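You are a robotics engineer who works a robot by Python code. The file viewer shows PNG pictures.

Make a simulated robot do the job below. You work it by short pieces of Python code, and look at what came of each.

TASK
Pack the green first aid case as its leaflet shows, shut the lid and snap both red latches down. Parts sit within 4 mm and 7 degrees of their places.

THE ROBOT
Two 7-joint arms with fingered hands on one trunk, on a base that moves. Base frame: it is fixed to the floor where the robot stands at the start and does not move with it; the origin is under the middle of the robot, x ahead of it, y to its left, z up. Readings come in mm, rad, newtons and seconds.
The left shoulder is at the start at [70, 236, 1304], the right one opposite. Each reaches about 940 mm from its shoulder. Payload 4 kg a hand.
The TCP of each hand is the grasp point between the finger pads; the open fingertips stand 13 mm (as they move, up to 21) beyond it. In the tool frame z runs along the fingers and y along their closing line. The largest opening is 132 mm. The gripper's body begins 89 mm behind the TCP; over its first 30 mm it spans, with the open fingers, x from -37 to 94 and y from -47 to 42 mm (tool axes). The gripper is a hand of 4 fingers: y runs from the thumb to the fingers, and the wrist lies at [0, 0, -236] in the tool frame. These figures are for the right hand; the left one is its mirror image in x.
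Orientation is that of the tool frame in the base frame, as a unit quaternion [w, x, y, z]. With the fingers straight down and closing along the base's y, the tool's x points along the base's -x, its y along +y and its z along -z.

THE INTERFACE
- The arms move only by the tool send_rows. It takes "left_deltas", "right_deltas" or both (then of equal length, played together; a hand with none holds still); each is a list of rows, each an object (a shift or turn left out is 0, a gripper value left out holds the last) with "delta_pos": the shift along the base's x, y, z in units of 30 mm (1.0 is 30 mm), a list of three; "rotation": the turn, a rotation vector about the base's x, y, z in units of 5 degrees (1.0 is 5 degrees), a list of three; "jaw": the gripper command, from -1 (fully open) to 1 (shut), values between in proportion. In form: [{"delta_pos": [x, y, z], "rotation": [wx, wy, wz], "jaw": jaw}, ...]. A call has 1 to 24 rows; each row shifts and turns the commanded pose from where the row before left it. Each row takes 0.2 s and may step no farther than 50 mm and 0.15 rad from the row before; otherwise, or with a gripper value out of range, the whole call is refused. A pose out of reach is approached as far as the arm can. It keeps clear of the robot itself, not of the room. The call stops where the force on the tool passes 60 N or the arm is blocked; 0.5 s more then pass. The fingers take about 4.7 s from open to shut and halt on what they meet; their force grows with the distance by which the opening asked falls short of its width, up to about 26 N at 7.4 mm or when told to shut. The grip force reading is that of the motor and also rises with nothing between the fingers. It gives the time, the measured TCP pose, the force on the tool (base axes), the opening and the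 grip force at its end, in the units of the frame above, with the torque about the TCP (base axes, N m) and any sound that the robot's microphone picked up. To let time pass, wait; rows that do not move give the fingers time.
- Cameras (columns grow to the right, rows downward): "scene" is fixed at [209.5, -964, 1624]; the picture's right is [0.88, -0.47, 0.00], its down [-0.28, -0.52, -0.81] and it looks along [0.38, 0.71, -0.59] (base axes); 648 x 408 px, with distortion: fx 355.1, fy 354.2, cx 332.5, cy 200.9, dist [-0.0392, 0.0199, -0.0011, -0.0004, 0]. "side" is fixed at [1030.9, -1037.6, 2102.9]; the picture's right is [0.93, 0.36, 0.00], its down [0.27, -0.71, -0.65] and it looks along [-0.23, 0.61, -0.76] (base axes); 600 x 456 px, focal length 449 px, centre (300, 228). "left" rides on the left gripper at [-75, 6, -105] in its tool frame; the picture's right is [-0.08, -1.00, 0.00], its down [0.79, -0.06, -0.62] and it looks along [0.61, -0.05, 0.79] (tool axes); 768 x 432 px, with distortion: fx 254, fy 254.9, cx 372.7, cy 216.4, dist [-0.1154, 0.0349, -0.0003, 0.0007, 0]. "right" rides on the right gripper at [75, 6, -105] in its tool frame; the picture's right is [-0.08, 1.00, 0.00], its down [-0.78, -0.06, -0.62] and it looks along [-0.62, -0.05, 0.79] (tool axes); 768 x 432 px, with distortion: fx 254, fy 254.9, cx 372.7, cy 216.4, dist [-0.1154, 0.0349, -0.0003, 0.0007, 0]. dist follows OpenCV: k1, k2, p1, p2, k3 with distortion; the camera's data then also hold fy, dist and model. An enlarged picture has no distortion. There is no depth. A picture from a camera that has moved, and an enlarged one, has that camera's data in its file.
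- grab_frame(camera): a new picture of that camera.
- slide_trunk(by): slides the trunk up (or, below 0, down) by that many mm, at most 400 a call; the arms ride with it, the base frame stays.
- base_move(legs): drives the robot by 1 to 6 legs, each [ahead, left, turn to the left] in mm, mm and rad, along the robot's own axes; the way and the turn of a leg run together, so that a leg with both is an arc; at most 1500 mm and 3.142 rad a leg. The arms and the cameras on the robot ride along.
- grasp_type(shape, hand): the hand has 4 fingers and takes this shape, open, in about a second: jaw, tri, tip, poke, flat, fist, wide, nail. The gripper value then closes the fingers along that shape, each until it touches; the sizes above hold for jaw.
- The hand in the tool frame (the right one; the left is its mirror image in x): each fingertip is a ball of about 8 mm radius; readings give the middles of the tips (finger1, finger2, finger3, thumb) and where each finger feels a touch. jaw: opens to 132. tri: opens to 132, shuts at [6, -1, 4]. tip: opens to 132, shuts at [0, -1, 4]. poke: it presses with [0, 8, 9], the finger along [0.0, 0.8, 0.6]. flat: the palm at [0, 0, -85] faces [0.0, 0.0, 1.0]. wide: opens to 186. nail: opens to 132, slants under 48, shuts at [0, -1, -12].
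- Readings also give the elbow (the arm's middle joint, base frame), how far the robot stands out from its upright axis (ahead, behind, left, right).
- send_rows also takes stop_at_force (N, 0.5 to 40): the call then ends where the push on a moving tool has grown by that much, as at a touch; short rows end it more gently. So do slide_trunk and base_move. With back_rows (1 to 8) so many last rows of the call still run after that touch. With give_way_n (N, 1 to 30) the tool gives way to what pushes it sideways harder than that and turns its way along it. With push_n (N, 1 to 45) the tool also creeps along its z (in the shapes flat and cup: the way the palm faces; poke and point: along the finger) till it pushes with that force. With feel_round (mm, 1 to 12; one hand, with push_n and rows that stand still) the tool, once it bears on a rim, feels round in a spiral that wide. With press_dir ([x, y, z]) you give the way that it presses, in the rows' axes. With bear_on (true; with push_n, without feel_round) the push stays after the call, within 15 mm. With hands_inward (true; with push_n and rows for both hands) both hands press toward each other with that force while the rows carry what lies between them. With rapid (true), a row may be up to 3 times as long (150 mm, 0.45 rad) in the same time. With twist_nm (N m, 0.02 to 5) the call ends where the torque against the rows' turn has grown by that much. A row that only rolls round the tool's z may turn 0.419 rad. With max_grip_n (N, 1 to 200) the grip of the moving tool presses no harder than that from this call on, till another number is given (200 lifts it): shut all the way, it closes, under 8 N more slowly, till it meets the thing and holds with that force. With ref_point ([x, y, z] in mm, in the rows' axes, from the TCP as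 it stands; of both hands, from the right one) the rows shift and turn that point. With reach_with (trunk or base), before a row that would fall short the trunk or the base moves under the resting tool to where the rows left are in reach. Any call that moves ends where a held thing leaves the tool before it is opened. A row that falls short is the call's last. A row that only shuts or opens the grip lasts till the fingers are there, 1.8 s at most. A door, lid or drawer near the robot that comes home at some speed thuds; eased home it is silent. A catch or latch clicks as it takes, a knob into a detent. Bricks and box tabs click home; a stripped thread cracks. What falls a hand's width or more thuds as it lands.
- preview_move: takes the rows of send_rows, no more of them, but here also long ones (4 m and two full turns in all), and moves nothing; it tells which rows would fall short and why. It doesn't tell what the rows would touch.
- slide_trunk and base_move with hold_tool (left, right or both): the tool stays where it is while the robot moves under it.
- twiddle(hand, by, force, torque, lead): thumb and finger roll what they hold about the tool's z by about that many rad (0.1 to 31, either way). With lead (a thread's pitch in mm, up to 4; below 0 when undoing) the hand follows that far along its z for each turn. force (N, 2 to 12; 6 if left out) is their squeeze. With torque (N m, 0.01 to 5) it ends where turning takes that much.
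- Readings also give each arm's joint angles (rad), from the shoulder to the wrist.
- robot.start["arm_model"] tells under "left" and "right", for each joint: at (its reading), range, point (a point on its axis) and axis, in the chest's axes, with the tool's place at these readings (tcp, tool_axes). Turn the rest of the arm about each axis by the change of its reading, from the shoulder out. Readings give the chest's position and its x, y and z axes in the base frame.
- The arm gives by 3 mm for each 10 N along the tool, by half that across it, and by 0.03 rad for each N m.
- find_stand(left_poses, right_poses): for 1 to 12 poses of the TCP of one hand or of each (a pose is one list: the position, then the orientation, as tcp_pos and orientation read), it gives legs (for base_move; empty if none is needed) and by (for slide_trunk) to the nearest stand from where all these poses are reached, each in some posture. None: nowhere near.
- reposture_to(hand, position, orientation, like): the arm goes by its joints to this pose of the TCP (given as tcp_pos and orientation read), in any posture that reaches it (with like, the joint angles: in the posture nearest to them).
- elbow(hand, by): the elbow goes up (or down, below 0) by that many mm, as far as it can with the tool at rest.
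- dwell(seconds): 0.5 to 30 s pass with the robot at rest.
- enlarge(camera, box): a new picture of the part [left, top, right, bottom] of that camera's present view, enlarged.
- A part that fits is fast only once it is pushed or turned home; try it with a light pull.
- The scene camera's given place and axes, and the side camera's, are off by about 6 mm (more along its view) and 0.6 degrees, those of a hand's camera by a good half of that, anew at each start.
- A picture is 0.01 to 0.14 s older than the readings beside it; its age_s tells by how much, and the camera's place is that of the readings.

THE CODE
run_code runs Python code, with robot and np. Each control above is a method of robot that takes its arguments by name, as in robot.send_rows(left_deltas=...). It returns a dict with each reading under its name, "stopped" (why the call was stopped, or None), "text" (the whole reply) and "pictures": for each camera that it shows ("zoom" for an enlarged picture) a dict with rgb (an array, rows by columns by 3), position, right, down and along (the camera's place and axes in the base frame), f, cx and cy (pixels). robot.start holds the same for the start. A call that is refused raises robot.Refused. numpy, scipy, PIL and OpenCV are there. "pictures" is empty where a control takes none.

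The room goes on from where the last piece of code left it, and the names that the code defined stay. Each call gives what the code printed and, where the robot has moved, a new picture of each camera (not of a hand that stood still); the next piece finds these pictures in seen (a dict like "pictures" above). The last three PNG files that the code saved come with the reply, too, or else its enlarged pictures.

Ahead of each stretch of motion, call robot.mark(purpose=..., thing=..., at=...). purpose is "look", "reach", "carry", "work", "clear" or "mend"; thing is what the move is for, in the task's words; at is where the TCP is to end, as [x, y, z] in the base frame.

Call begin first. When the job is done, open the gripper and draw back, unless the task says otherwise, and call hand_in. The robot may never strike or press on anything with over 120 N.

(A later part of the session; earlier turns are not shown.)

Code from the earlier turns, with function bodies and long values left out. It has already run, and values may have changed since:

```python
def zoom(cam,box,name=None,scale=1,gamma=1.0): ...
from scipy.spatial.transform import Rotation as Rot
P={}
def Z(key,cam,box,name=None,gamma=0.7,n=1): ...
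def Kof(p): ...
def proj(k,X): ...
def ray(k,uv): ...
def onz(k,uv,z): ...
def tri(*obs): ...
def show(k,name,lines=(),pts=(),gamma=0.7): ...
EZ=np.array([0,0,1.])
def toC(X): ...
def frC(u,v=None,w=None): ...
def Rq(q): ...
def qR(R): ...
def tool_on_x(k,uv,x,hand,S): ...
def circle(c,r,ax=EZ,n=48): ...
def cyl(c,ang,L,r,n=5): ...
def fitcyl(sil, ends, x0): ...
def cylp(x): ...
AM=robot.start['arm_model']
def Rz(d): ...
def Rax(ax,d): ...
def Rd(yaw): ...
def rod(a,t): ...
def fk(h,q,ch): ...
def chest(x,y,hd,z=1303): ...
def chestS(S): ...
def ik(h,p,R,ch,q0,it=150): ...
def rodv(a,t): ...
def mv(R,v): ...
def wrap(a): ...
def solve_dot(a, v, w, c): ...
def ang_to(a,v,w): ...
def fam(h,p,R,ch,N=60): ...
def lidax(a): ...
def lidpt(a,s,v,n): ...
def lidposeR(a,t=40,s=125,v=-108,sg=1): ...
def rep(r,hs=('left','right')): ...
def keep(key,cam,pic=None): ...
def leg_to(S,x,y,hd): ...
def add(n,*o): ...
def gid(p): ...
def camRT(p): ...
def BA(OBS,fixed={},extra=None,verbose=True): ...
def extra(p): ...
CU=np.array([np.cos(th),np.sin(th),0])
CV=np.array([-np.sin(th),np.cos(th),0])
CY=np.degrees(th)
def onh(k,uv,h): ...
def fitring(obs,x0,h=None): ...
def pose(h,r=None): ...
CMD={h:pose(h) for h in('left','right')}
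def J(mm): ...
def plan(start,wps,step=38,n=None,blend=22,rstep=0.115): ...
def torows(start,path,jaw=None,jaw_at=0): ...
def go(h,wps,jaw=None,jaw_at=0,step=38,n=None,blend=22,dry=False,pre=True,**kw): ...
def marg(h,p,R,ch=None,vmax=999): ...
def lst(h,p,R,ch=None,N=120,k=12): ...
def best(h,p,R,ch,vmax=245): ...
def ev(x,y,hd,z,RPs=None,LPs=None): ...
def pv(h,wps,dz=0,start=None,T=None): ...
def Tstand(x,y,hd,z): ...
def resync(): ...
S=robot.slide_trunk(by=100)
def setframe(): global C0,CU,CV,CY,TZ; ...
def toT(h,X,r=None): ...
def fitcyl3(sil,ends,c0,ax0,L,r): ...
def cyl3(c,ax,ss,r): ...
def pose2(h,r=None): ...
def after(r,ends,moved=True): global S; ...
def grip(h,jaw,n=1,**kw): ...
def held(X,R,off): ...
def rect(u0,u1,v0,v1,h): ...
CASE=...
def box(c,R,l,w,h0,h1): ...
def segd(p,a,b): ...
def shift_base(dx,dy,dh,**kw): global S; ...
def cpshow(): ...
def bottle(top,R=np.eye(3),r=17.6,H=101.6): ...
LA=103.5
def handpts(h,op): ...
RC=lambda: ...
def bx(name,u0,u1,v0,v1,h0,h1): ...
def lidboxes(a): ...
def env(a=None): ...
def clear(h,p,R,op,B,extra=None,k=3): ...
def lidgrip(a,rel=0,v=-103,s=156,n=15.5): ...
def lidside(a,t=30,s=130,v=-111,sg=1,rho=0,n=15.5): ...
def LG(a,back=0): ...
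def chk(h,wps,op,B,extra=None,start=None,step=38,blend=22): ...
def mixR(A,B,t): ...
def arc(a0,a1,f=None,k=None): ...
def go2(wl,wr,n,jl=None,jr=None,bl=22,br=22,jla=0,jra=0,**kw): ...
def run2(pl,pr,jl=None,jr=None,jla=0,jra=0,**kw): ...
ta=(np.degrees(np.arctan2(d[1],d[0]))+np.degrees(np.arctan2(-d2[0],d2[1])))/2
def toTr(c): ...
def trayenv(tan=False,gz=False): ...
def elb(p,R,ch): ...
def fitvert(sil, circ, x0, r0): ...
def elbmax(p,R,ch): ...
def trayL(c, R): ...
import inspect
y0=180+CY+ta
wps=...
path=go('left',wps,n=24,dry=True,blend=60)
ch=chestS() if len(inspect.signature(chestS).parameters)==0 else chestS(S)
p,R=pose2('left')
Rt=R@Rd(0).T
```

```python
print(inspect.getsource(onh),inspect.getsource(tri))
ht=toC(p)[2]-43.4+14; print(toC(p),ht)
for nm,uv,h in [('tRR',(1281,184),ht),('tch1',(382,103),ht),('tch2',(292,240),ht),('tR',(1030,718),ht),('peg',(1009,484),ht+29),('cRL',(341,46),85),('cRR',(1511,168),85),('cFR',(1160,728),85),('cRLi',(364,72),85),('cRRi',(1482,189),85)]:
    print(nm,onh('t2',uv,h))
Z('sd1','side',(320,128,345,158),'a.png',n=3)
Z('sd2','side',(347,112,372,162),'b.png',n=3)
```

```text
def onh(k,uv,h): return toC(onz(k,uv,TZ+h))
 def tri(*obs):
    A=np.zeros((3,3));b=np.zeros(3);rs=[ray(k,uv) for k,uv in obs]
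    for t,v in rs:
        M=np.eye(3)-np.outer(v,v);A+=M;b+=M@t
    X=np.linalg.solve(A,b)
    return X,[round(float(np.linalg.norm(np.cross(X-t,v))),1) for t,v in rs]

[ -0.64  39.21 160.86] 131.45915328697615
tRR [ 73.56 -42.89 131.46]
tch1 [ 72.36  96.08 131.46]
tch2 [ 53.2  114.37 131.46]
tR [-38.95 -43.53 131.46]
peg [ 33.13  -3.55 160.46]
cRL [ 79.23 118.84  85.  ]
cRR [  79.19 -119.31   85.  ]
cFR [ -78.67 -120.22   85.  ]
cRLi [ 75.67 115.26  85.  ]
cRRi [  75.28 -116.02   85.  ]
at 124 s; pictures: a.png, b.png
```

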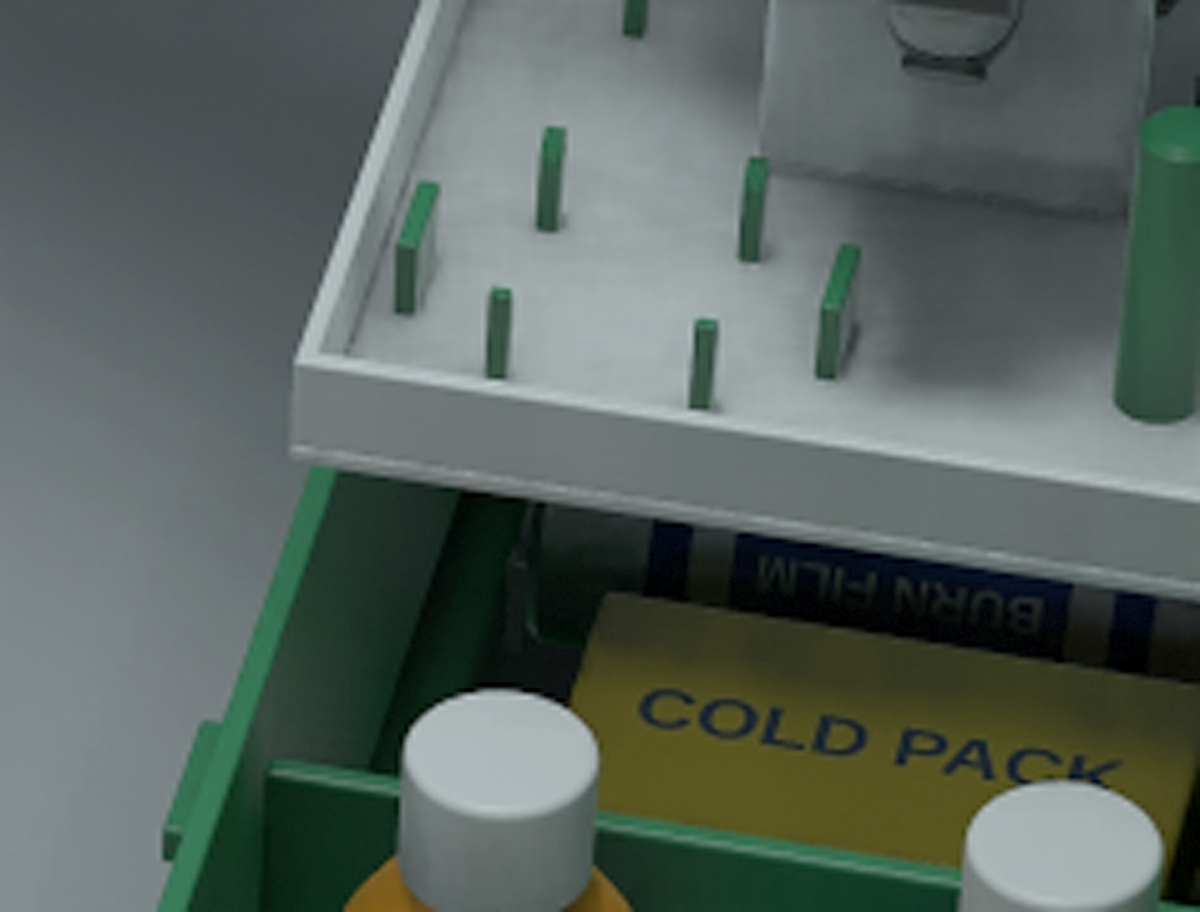

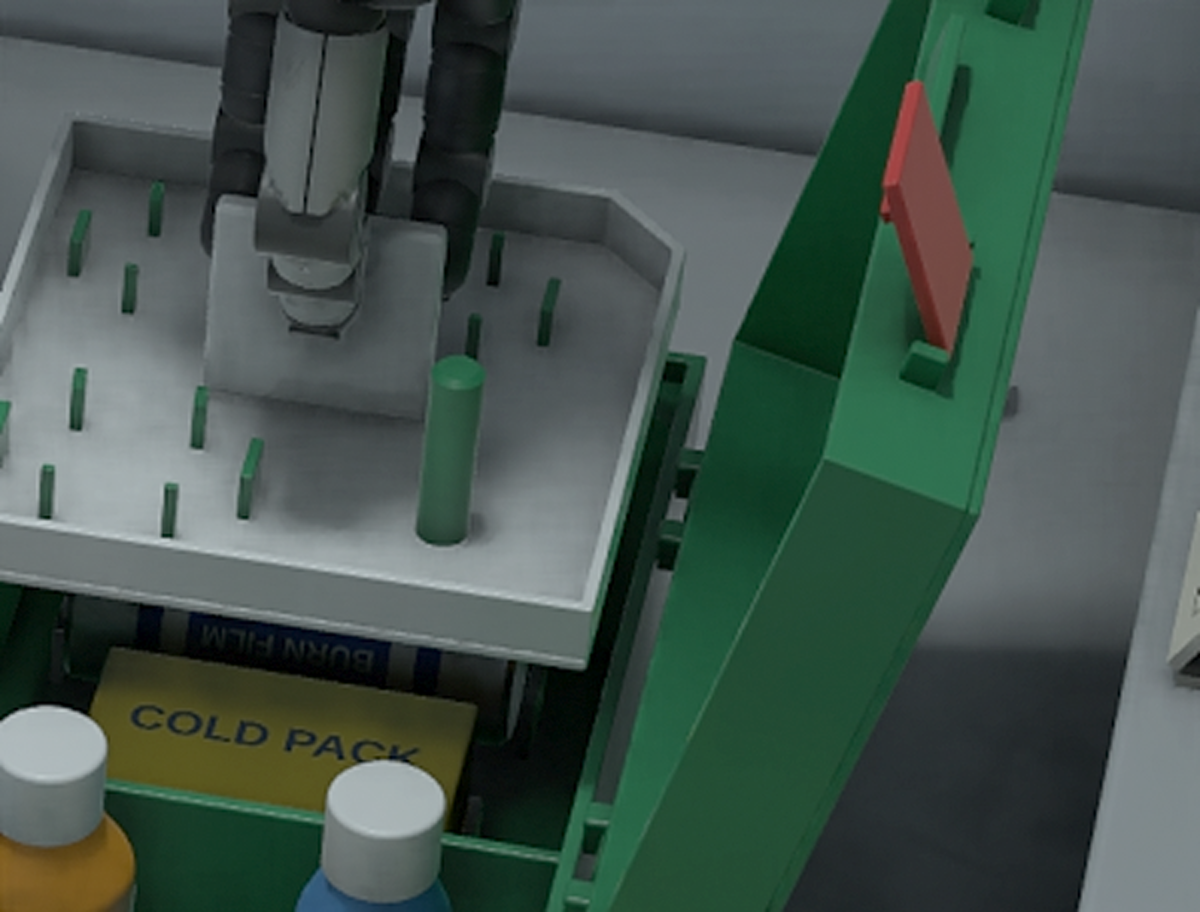

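```python
from scipy.optimize import least_squares
def fittray(obs,x0,size=False):
    def res(x):
        R=Rz(CY)@Rot.from_rotvec(np.radians(x[3:6])).as_matrix(); c=frC(x[:3]); o=[]
        for k,X,uv in obs:
            X=np.array(X,float)
            if size: X=X*[x[6],x[7],1]
            t,v=ray(k,uv); d=c+R@X-t; o+=list(d-v*(d@v))
        return o
    r=least_squares(res,list(x0)+([1,1] if size else [])); return r.x,np.linalg.norm(np.reshape(r.fun,(-1,3)),axis=1).round(1)
obs=[('sd2',(-74.8,78.8,14),(66,117)),('sd2',(56,78.8,14),(611,189)),('sd2',(74.8,60.2,14),(686,250)),('sd2',(74.8,-78.8,14),(592,611)),('sd2',(74.8,-78.8,0),(585,668)),
('sd1',(-74.8,-78.8,14),(296,361)),('sd1',(-74.8,-78.8,0),(291,455)),
('sc',(-74.8,-78.8,14),(443,303)),('sc',(-74.8,-78.8,0),(447,344)),('sc',(74.8,-78.8,14),(831,196)),('sc',(-74.8,78.8,14),(248,143)),
('t2',(74.8,-78.8,14),(1281,184)),('t2',(74.8,60.2,14),(382,103)),('t2',(56,78.8,14),(292,240))]
print(fittray(obs,[0,38,117,0,0,0])); print(fittray(obs,[0,38,117,0,0,0],True)); print(fittray(obs[:-3],[0,38,117,0,0,0]))
print(onh('sd2',(707,356),85),onh('sd2',(686,362),85))
print(toC(CMD['left'][0]))
IN=[[frC([u,v,85]) for u,v in [(75.8,116),(75.8,-116),(-75.8,-116),(-75.8,116),(75.8,116)]]]
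show('sd1','a.png',CASE[:1]+IN); show('sd2','b.png',CASE[:1]+IN)
```

```text
(array([ -1.65,  36.09, 117.92,  -1.06,   0.1 ,   0.39]), array([2.1, 1.2, 0.3, 1. , 0.3, 1.1, 1. , 0.5, 0.9, 0.5, 1.8, 0.2, 0.8, 1. ]))
(array([ -1.52,  35.93, 118.22,  -0.57,  -0.04,   0.35,   1.  ,   0.99]), array([1.9, 1. , 0.6, 0.8, 0.7, 0.8, 0.6, 0.6, 0.9, 0.5, 1.6, 0.5, 0.2, 0.6]))
(array([ -1.44,  36.98, 117.45,  -1.02,   0.08,   0.36]), array([2. , 1.5, 0.3, 0.9, 0.4, 0.8, 0.8, 0.4, 0.7, 0.3, 1.8]))
[ 79.39 119.93  85.  ] [ 74.96 116.45  85.  ]
[ -0.82  39.1  160.43]
at 124 s; pictures: a.png, b.png
```

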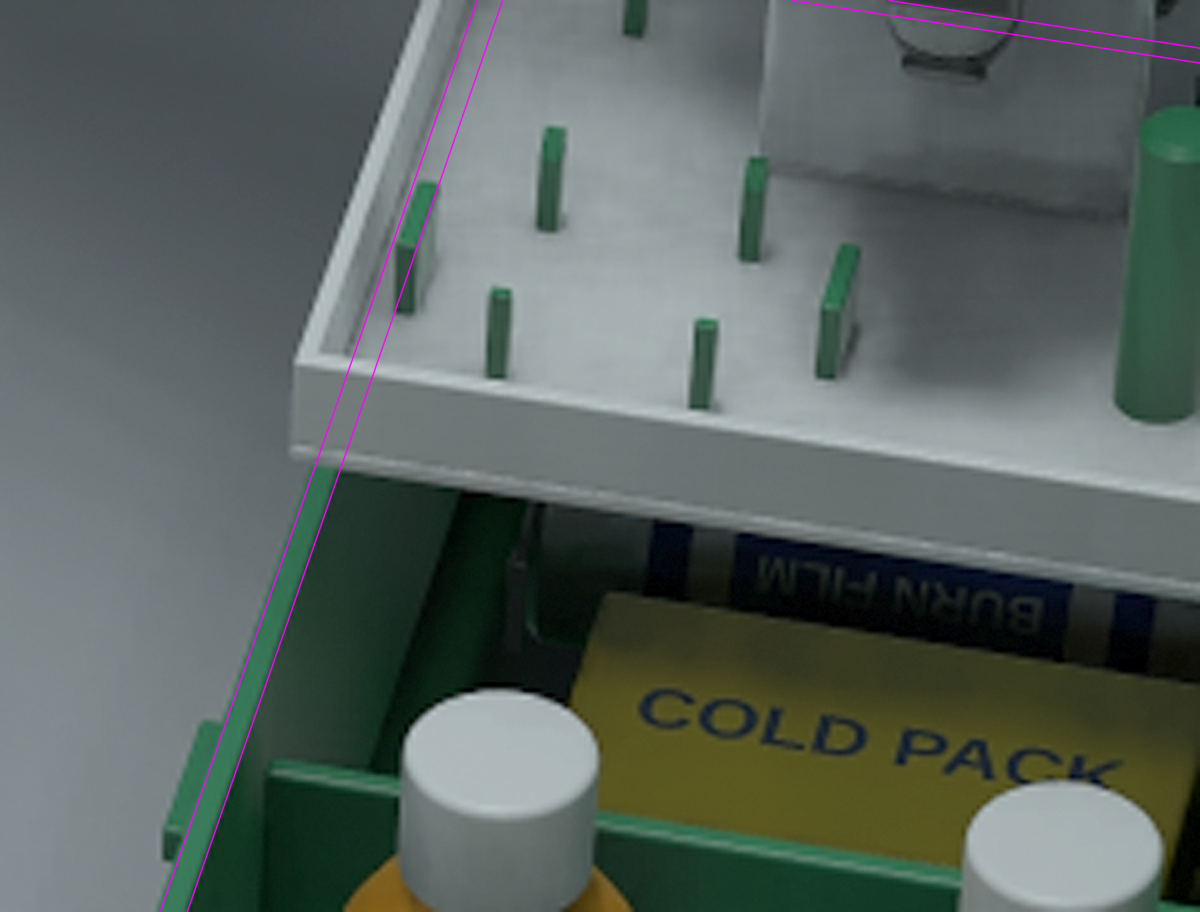

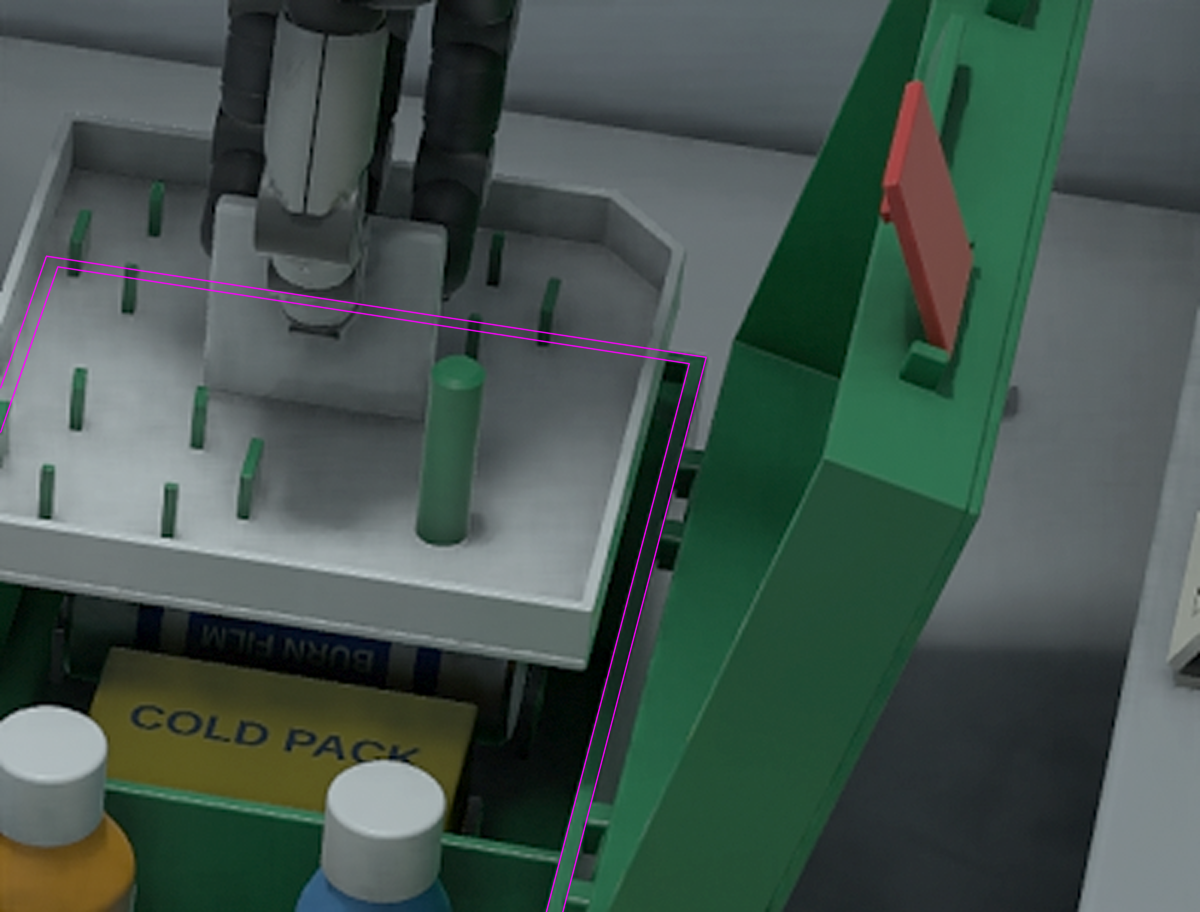

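```python
c_now=frC([-1.1,36.3,117.9]); dR=Rax(CU,0.8)@Rz(-0.35)
p0,R0_=CMD['left']; Rtr=dR@R0_; offt=R0_.T@(c_now-p0)
go('left',[held(frC([0,35.3,88.5]),Rtr,offt)],n=4)
Z('t3','left',(200,0,584,280),'a.png')
Z('sd','side',(312,122,368,165),'b.png',n=3)
Z('sc','scene',(250,120,315,160),'c.png',n=3)
```

```text
left err [ 0.46 -2.07 -0.32] [-0.34 -0.07  0.1 ]
t 124.8 stopped: None {}
left [662.2 442.8 951.1] C [  0.18  35.45 130.81] ypr [6.42 0.09 0.46] F [0.0, 0.0, -0.6] M [0.02, -0.02, -0.02] open 1.7 gf 14.1
   q [1.679, 0.773, -2.21, 1.529, -1.014, 0.093, -2.536] elbowC [-226.77  125.73  592.01] tips [[-23.2, 8.6, 5.1], [-0.3, 8.2, 4.8], [23.3, 8.3, 5.0], [0.4, -11.3, 3.6]] {'left_touch': [[-22.7, 1.7, 4.2], [0.2, 2.3, 4.5], [22.6, 2.4, 4.8], [1.1, -4.3, 3.5]]}
at 125 s; pictures: scene, left, side, a.png, b.png, c.png
```

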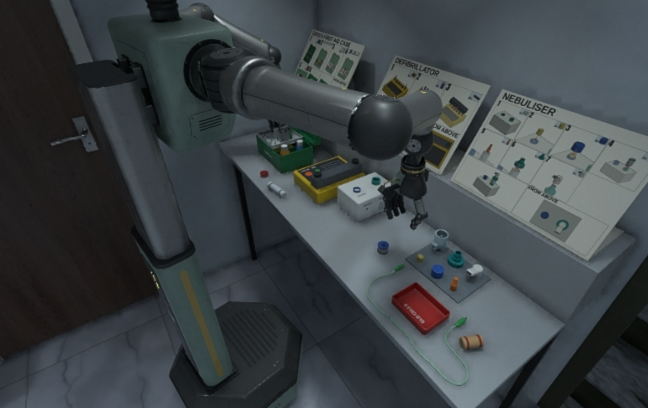

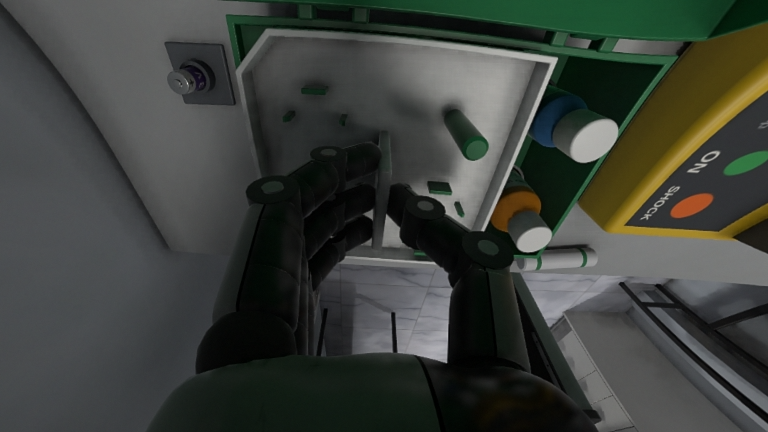

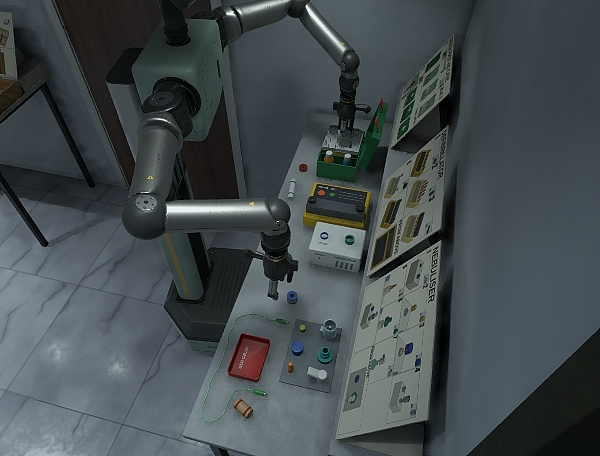

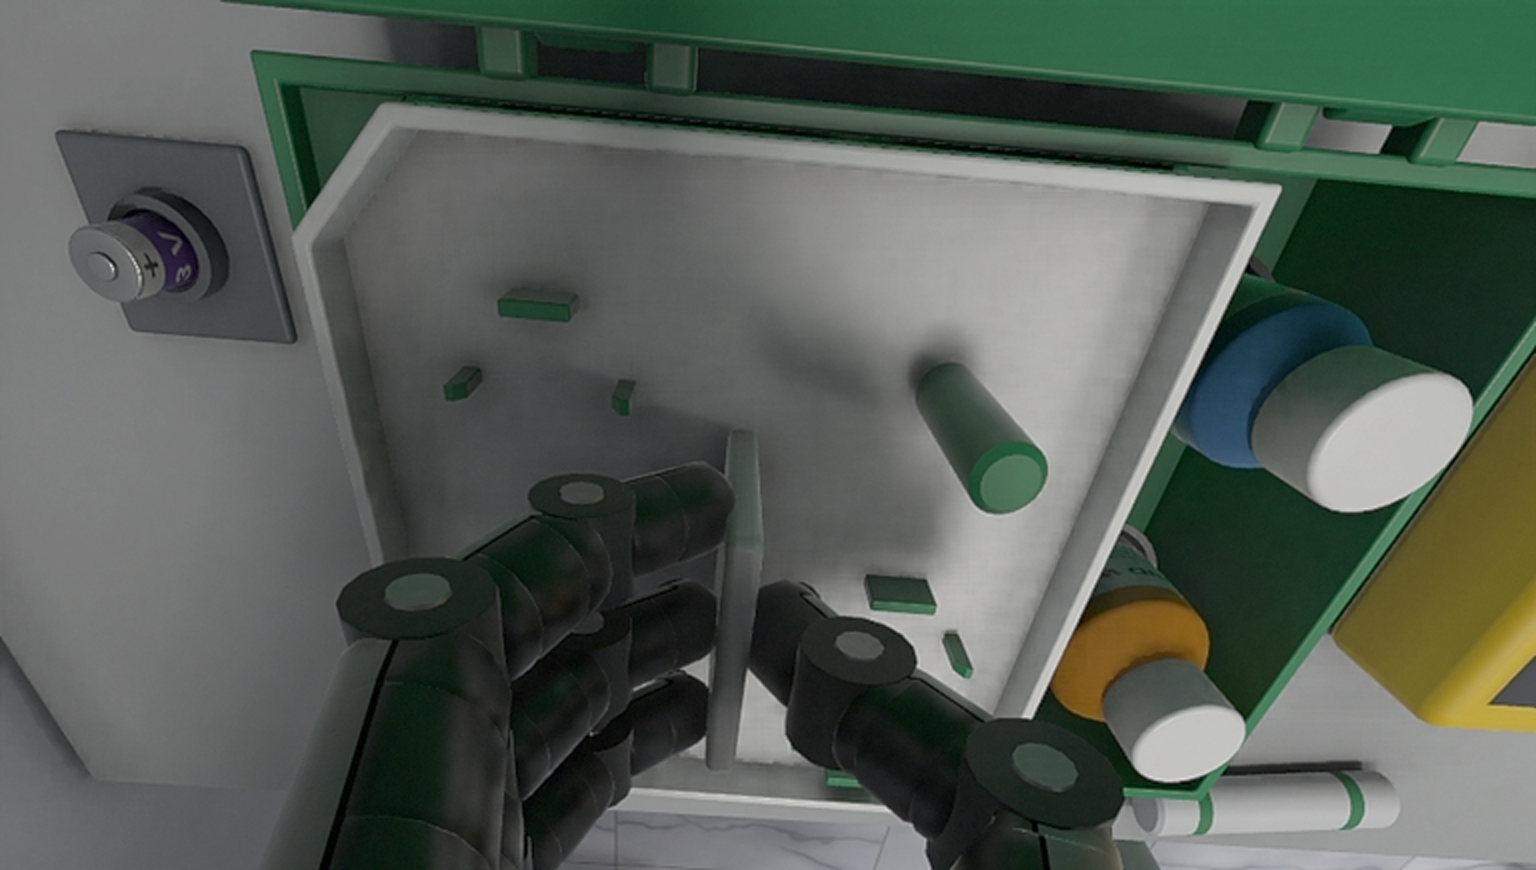

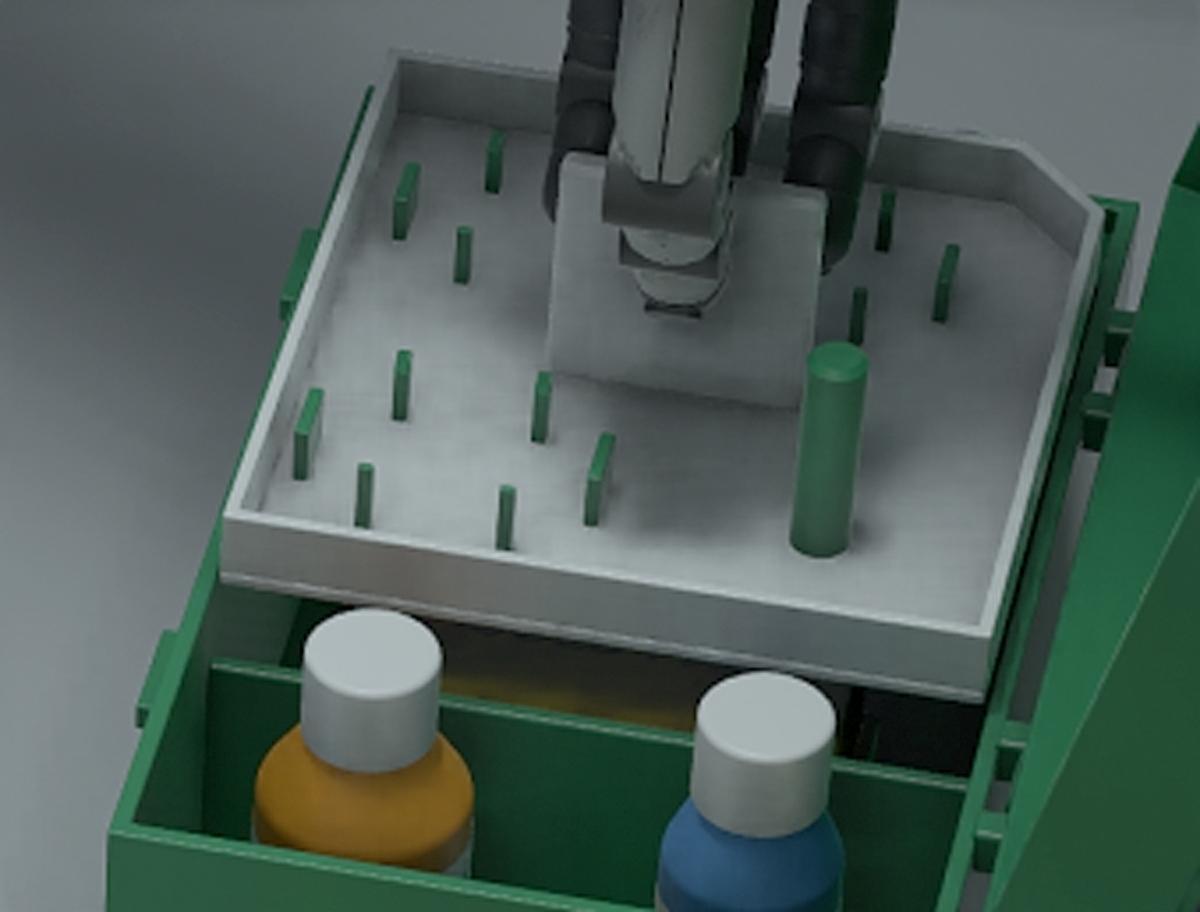

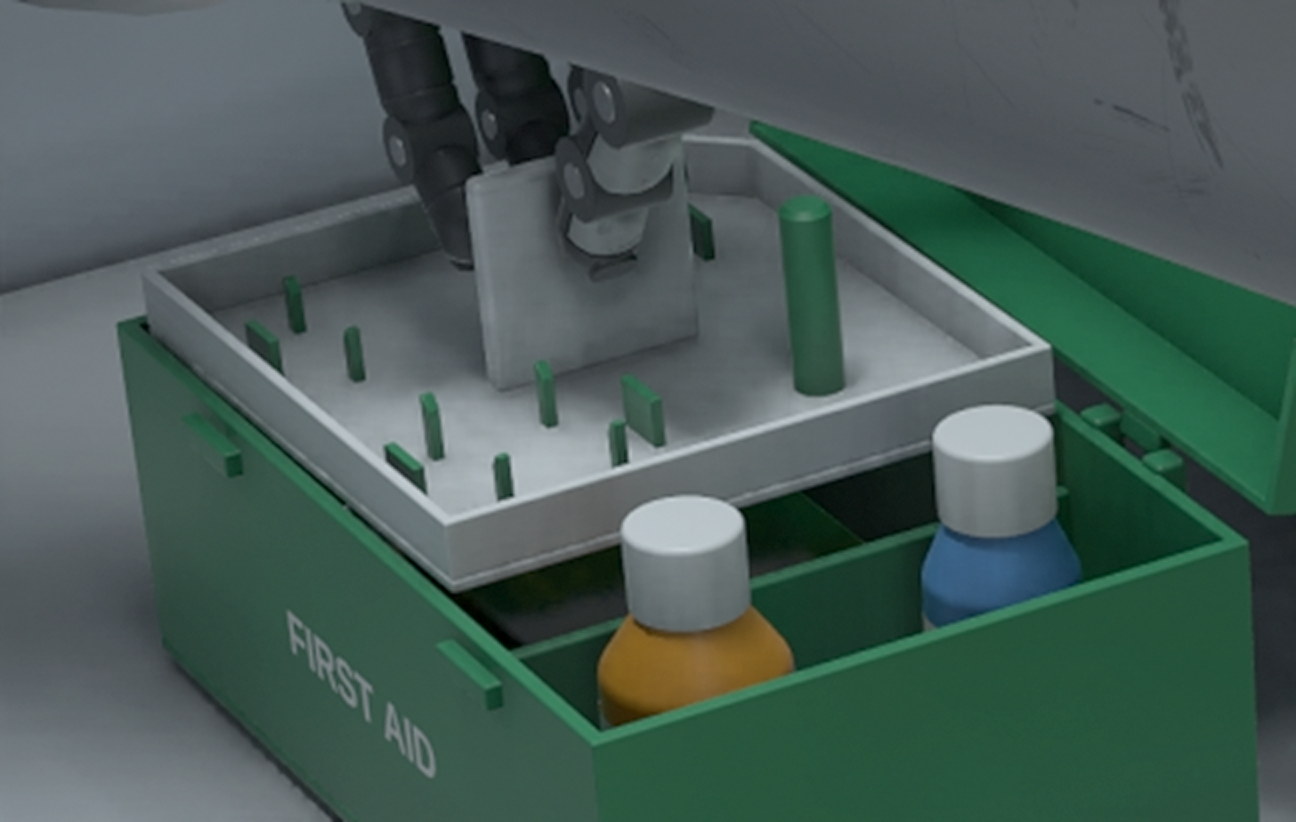

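```python
obs=[('sd',(-74.8,78.8,14),(390,47)),('sd',(56,78.8,14),(1023,141)),('sd',(74.8,60.2,14),(1104,211)),('sd',(74.8,-78.8,14),(992,638)),('sd',(74.8,-78.8,0),(983,702)),
('sd',(-74.8,-78.8,14),(222,517)),('sd',(-74.8,-78.8,0),(219,582)),
('sc',(-74.8,-78.8,14),(446,526)),('sc',(-74.8,-78.8,0),(452,593)),('sc',(74.8,-78.8,14),(1053,347)),('sc',(-74.8,78.8,14),(141,268)),
('t3',(74.8,-78.8,14),(1281,184)),('t3',(74.8,60.2,14),(382,103)),('t3',(56,78.8,14),(292,240))]
print(fittray(obs,[0,38,90,0,0,0])); print(fittray(obs,[0,38,90,0,0,0],True)); print(fittray(obs[:-3],[0,38,90,0,0,0],True))
for k,uv in [('t3',(251,52)),('t3',(280,81)),('t3',(1204,799)),('t3',(1530,198)),('sd',(1140,203)),('sd',(108,833)),('sd',(131,823)),('sd',(368,85)),('sd',(936,905)),('sc',(595,745)),('sc',(1248,544)),('sc',(117,323))]: print(k,uv,onh(k,uv,85))
for uv in [(1281,184),(382,103),(292,240),(1030,718)]: print(onh('t3',uv,102.3))
for uv in [(219,582),(983,702)]: print(onh('sd',uv,88.3))
```

```text
(array([ 0.02, 34.03, 87.15, -0.64, -0.34, -0.03]), array([0.3, 0.5, 0.2, 0.8, 0.6, 0.8, 0.6, 0.5, 1.3, 0.6, 0.4, 0.7, 0.6, 0.5]))
(array([ 0.04, 33.86, 87.37, -0.37, -0.4 , -0.02,  1.  ,  0.99]), array([0.6, 0.5, 0.3, 0.6, 0.7, 0.8, 0.7, 0.6, 1.2, 0.5, 0.4, 0.5, 0.2, 0.2]))
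(array([ 0.01, 34.44, 86.98, -0.52, -0.37, -0.02,  1.  ,  1.  ]), array([0.3, 0.5, 0.3, 0.6, 0.7, 0.7, 0.7, 0.6, 1.1, 0.5, 0.3]))
t3 (251, 52) [ 79.64 119.51  85.  ]
t3 (280, 81) [ 76.27 115.87  85.  ]
t3 (1204, 799) [ -78.45 -120.56   85.  ]
t3 (1530, 198) [  76.26 -100.32   85.  ]
sd (1140, 203) [ 79.86 119.68  85.  ]
sd (108, 833) [ -79.64 -119.88   85.  ]
sd (131, 823) [ -76.05 -116.01   85.  ]
sd (368, 85) [-79.72 119.6   85.  ]
sd (936, 905) [  75.72 -101.54   85.  ]
sc (595, 745) [ -79.5  -119.41   85.  ]
sc (1248, 544) [  78.91 -119.32   85.  ]
sc (117, 323) [-79.86 120.17  85.  ]
[ 75.34 -44.59 102.3 ]
[ 75.03  93.23 102.3 ]
[ 56.02 111.65 102.3 ]
[-35.83 -44.44 102.3 ]
[-74.44 -46.58  88.3 ]
[ 74.96 -45.45  88.3 ]
at 125 s; pictures: none, as the robot has not moved
```

```python
p0,R0_=CMD['left']
go('left',[(p0+CV*1.0-EZ*9,R0_),(p0+CV*1.6-EZ*16,R0_),(p0+CV*1.6-EZ*32.5,R0_)],n=8,blend=3,stop_at_force=4)
Z('t3','left',(200,0,584,280),'a.png')
Z('sd','side',(312,122,368,165),'b.png',n=3)
Z('sc','scene',(250,120,315,160),'c.png',n=3)
```

```text
left err [0.31 0.47 3.92] [-0.17  0.08  0.05]
t 127.1 stopped: stopped in row 8 (left hand): the force on the tool changed by as much as was asked; the commanded pose now lies on the row's line, as far along as the tool got {}
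left [662.6 446.4 922.6] C [  0.99  38.98 102.31] ypr [6.42 0.2  0.47] F [0.0, -0.4, 0.8] M [0.0, 0.05, -0.04] open 0.9 gf 14.1
   q [1.618, 0.75, -2.217, 1.475, -0.965, 0.084, -2.555] elbowC [-220.94  118.72  574.91] tips [[-23.2, 8.6, 5.1], [-0.3, 8.2, 4.8], [22.2, 7.2, 5.5], [0.4, -11.3, 3.6]] {'left_touch': [[-23.3, 1.9, 5.7], [0.3, 1.7, 5.0], [23.5, 2.2, 4.5], [0.6, -3.9, 4.1]]}
{'stopped in row 8 (left hand)': "the force on the tool changed by as much as was asked; the commanded pose now lies on the row's line, as far along as the tool got"}
at 127 s; pictures: scene, left, side, a.png, b.png, c.png
```

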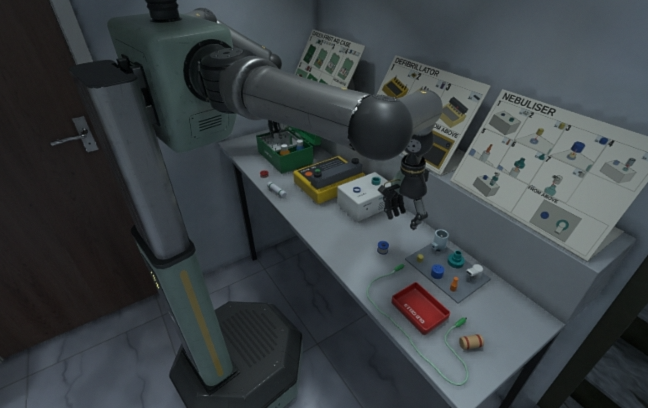

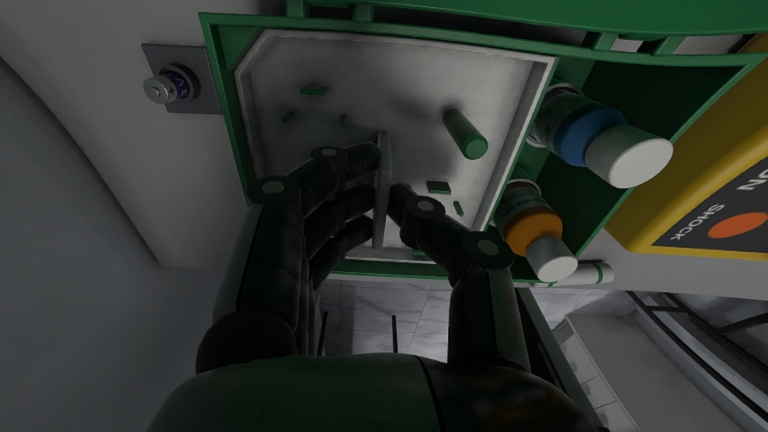

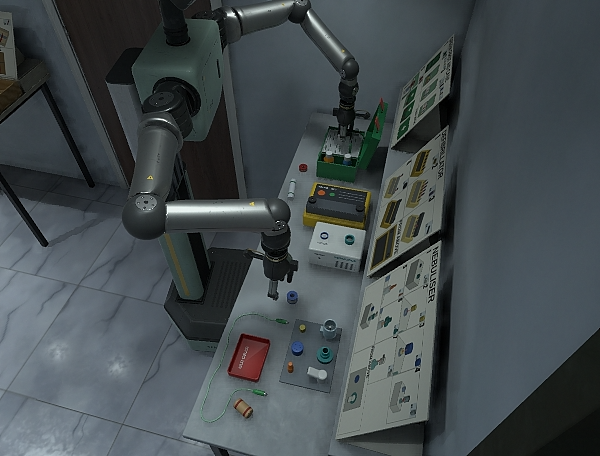

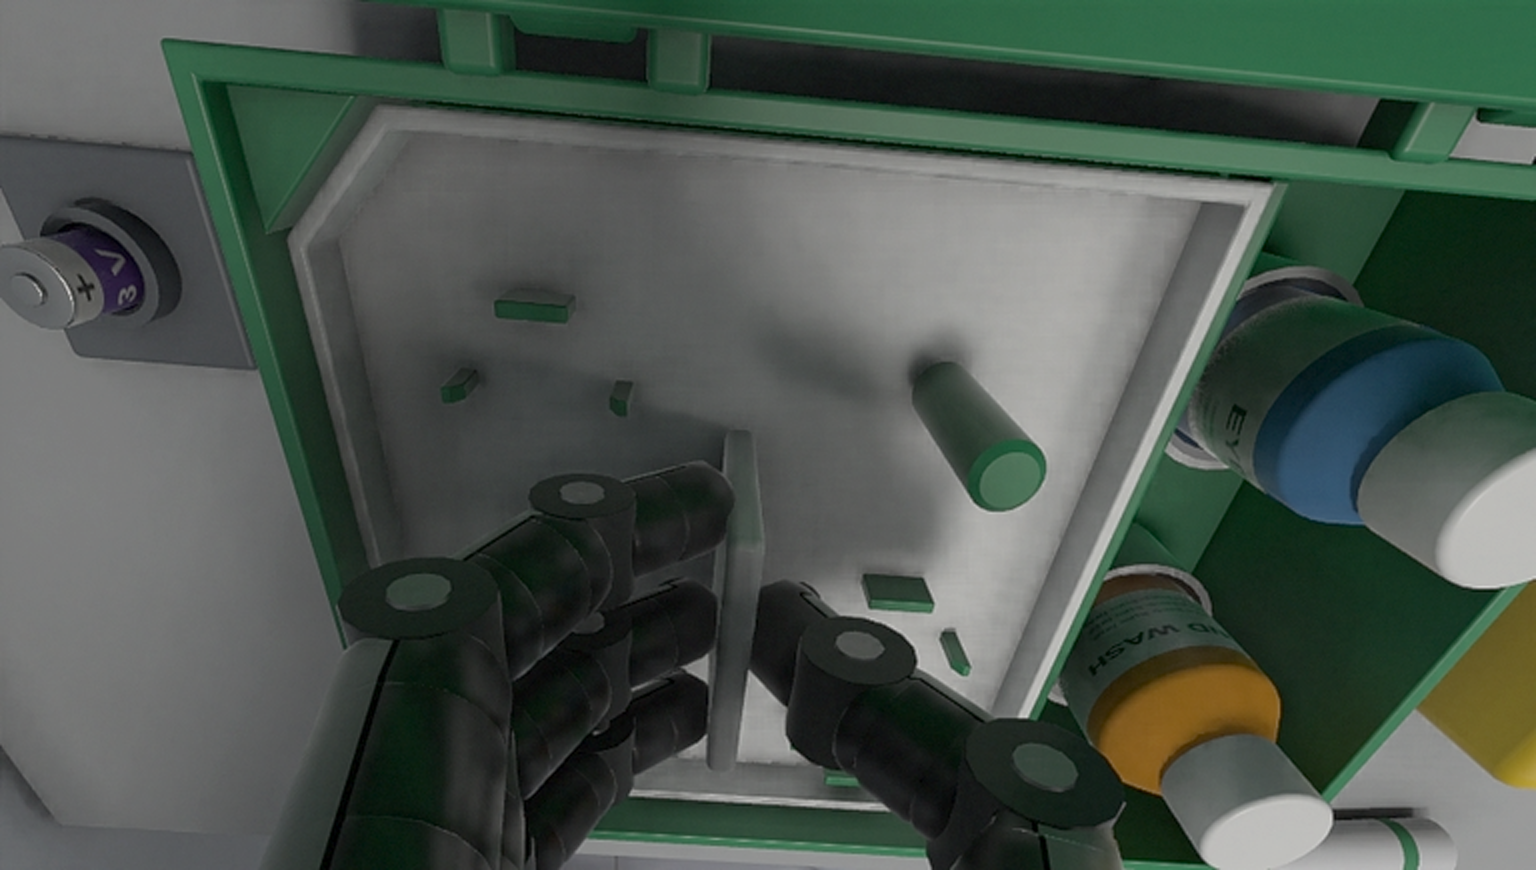

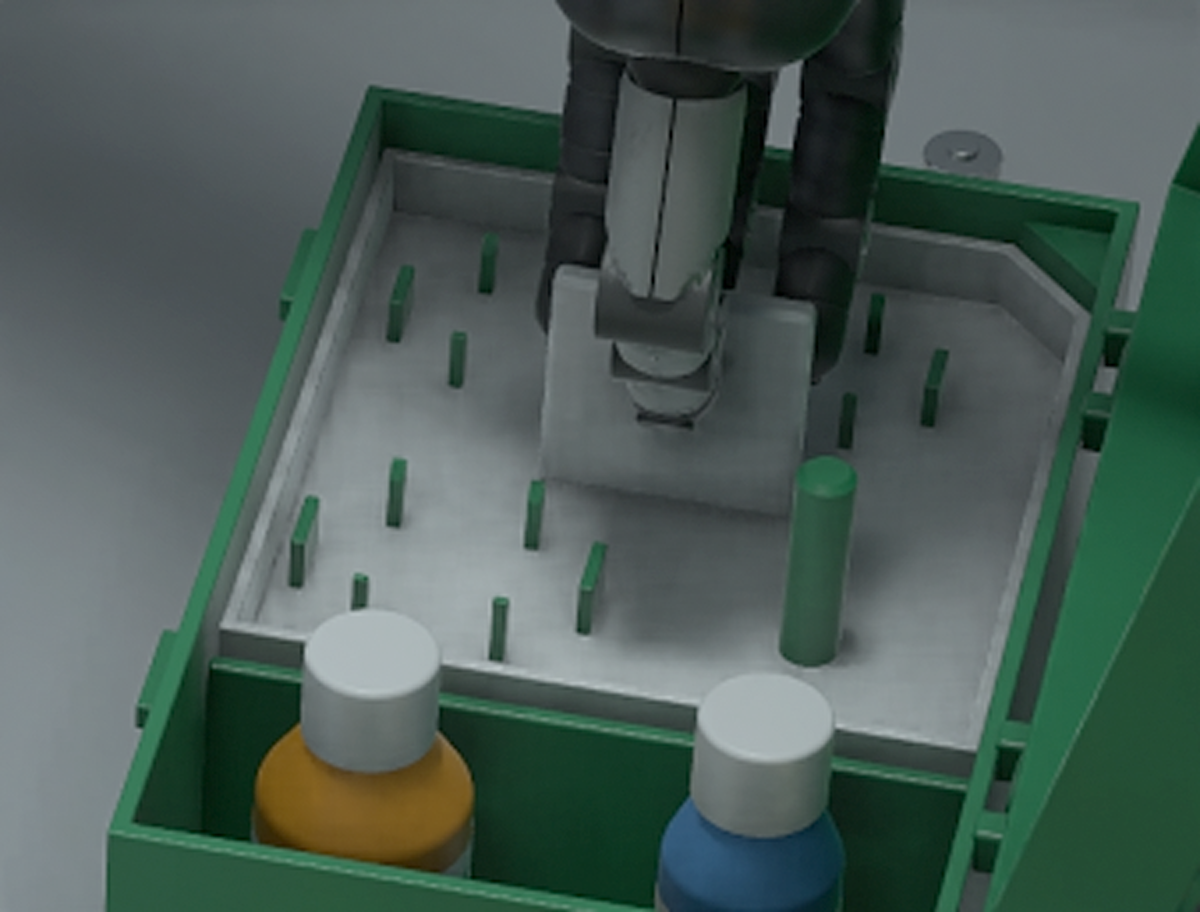

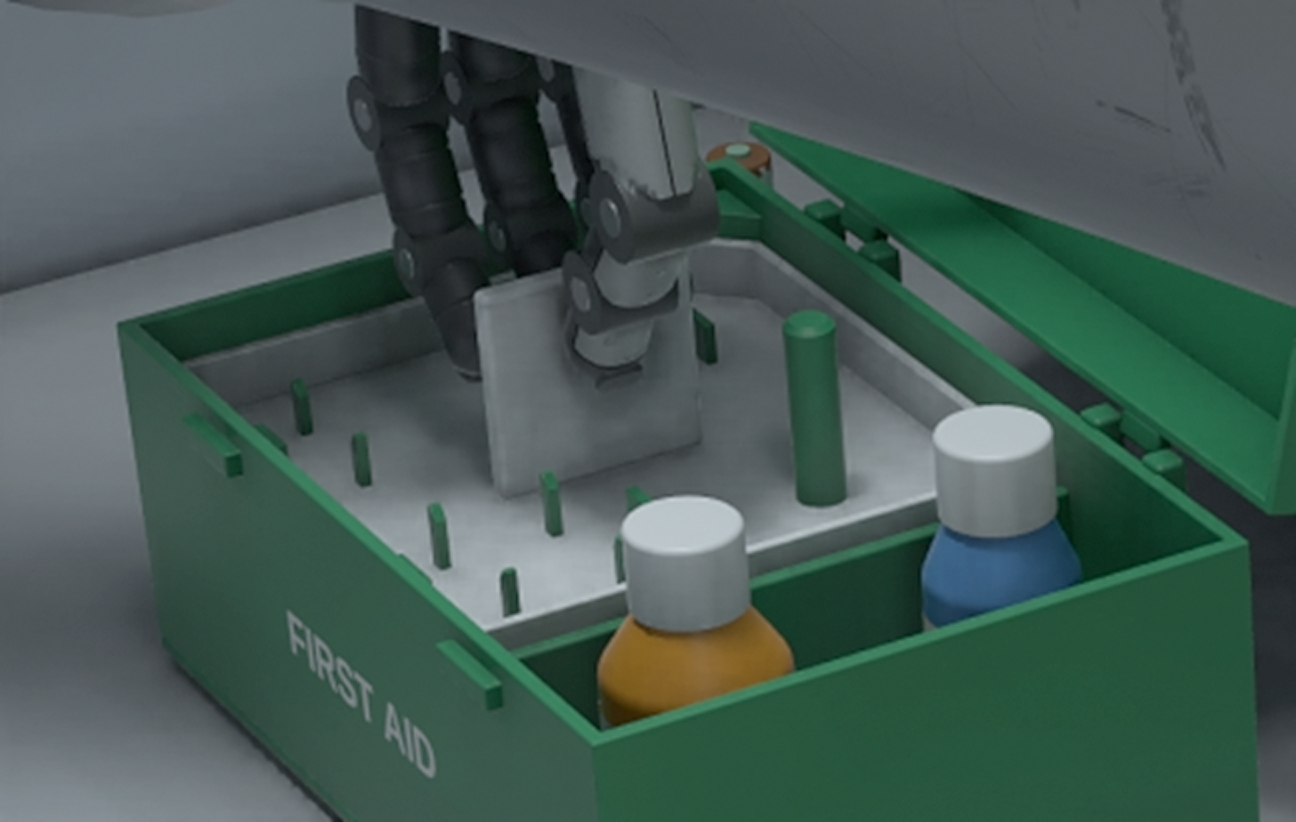

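```python
obs=[('sd',(-74.8,78.8,14),(384,149)),('sd',(56,78.8,14),(1008,244)),('sd',(74.8,60.2,14),(1090,314)),
('sd',(-74.8,-78.8,14),(220,628)),
('t3',(74.8,-78.8,14),(1274,184)),('t3',(74.8,60.2,14),(378,105)),('t3',(56,78.8,14),(288,240))]
print(fittray(obs,[0,36,60,0,0,0]))
print(toC(tri(('sd',(827,474)),('sc',(809,320)),('t3',(1007,481)))[0]))
print(toC(CMD['left'][0]))
print([k for k in P])
import os; print(os.listdir('.'))
```

```text
(array([-0.15, 37.02, 58.78, -0.05,  0.14,  0.2 ]), array([0.3, 0.9, 0.2, 0.1, 0.2, 0.4, 0.3]))
[ 35.87  -2.34 102.69]
[  0.77  38.48 102.32]
['sd1', 'sd2', 'sc1', 'sd3', 'sc2', 'r1', 'sc3', 'r2', 'l1', 'l2', 'sc4', 'sd4', 'sd5', 'sd6', 'sc5', 'sd7', 'scene0', 'side0', 'left0', 'right0', 'left1', 'l3', 'sd8', 'l4', 'l5', 'sc6', 'leaf1', 'left2', 'right2', 'l6', 'l7', 'r3', 'l8', 'sc7', 'r4', 'r5', 't1', 'l9', 'right3', 'r6', 't2', 'r7', 'l10', 't3', 'r8', 'l11', 't4', 't5', 'r9', 'l12', 't6', 'r10', 'r11', 't7', 'r12', 't8', 'r13', 'l13', 't9', 'r14', 't10', 'l14', 'r15', 't11', 't12', 'r16', 'l15', 't13', 'r17', 'l16', 't14', 'l17', 'r18', 't15', 'l18', 't16', 'l19', 'l20', 't17', 't18', 'now_scene', 'now_side', 'now_left', 'a', 't0', 'sd', 'sc']
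['now.json', '.link', '.new', 'a.png', '.mark', 'c.png', '.shown', 'printed.txt', 'pics', 'b.png']
at 127 s; pictures: none, as the robot has not moved
```

```python
show('leaf1','a.png')
show('l6','b.png'); show('l7','c.png')
```

```text
at 127 s; pictures: a.png, b.png, c.png
```

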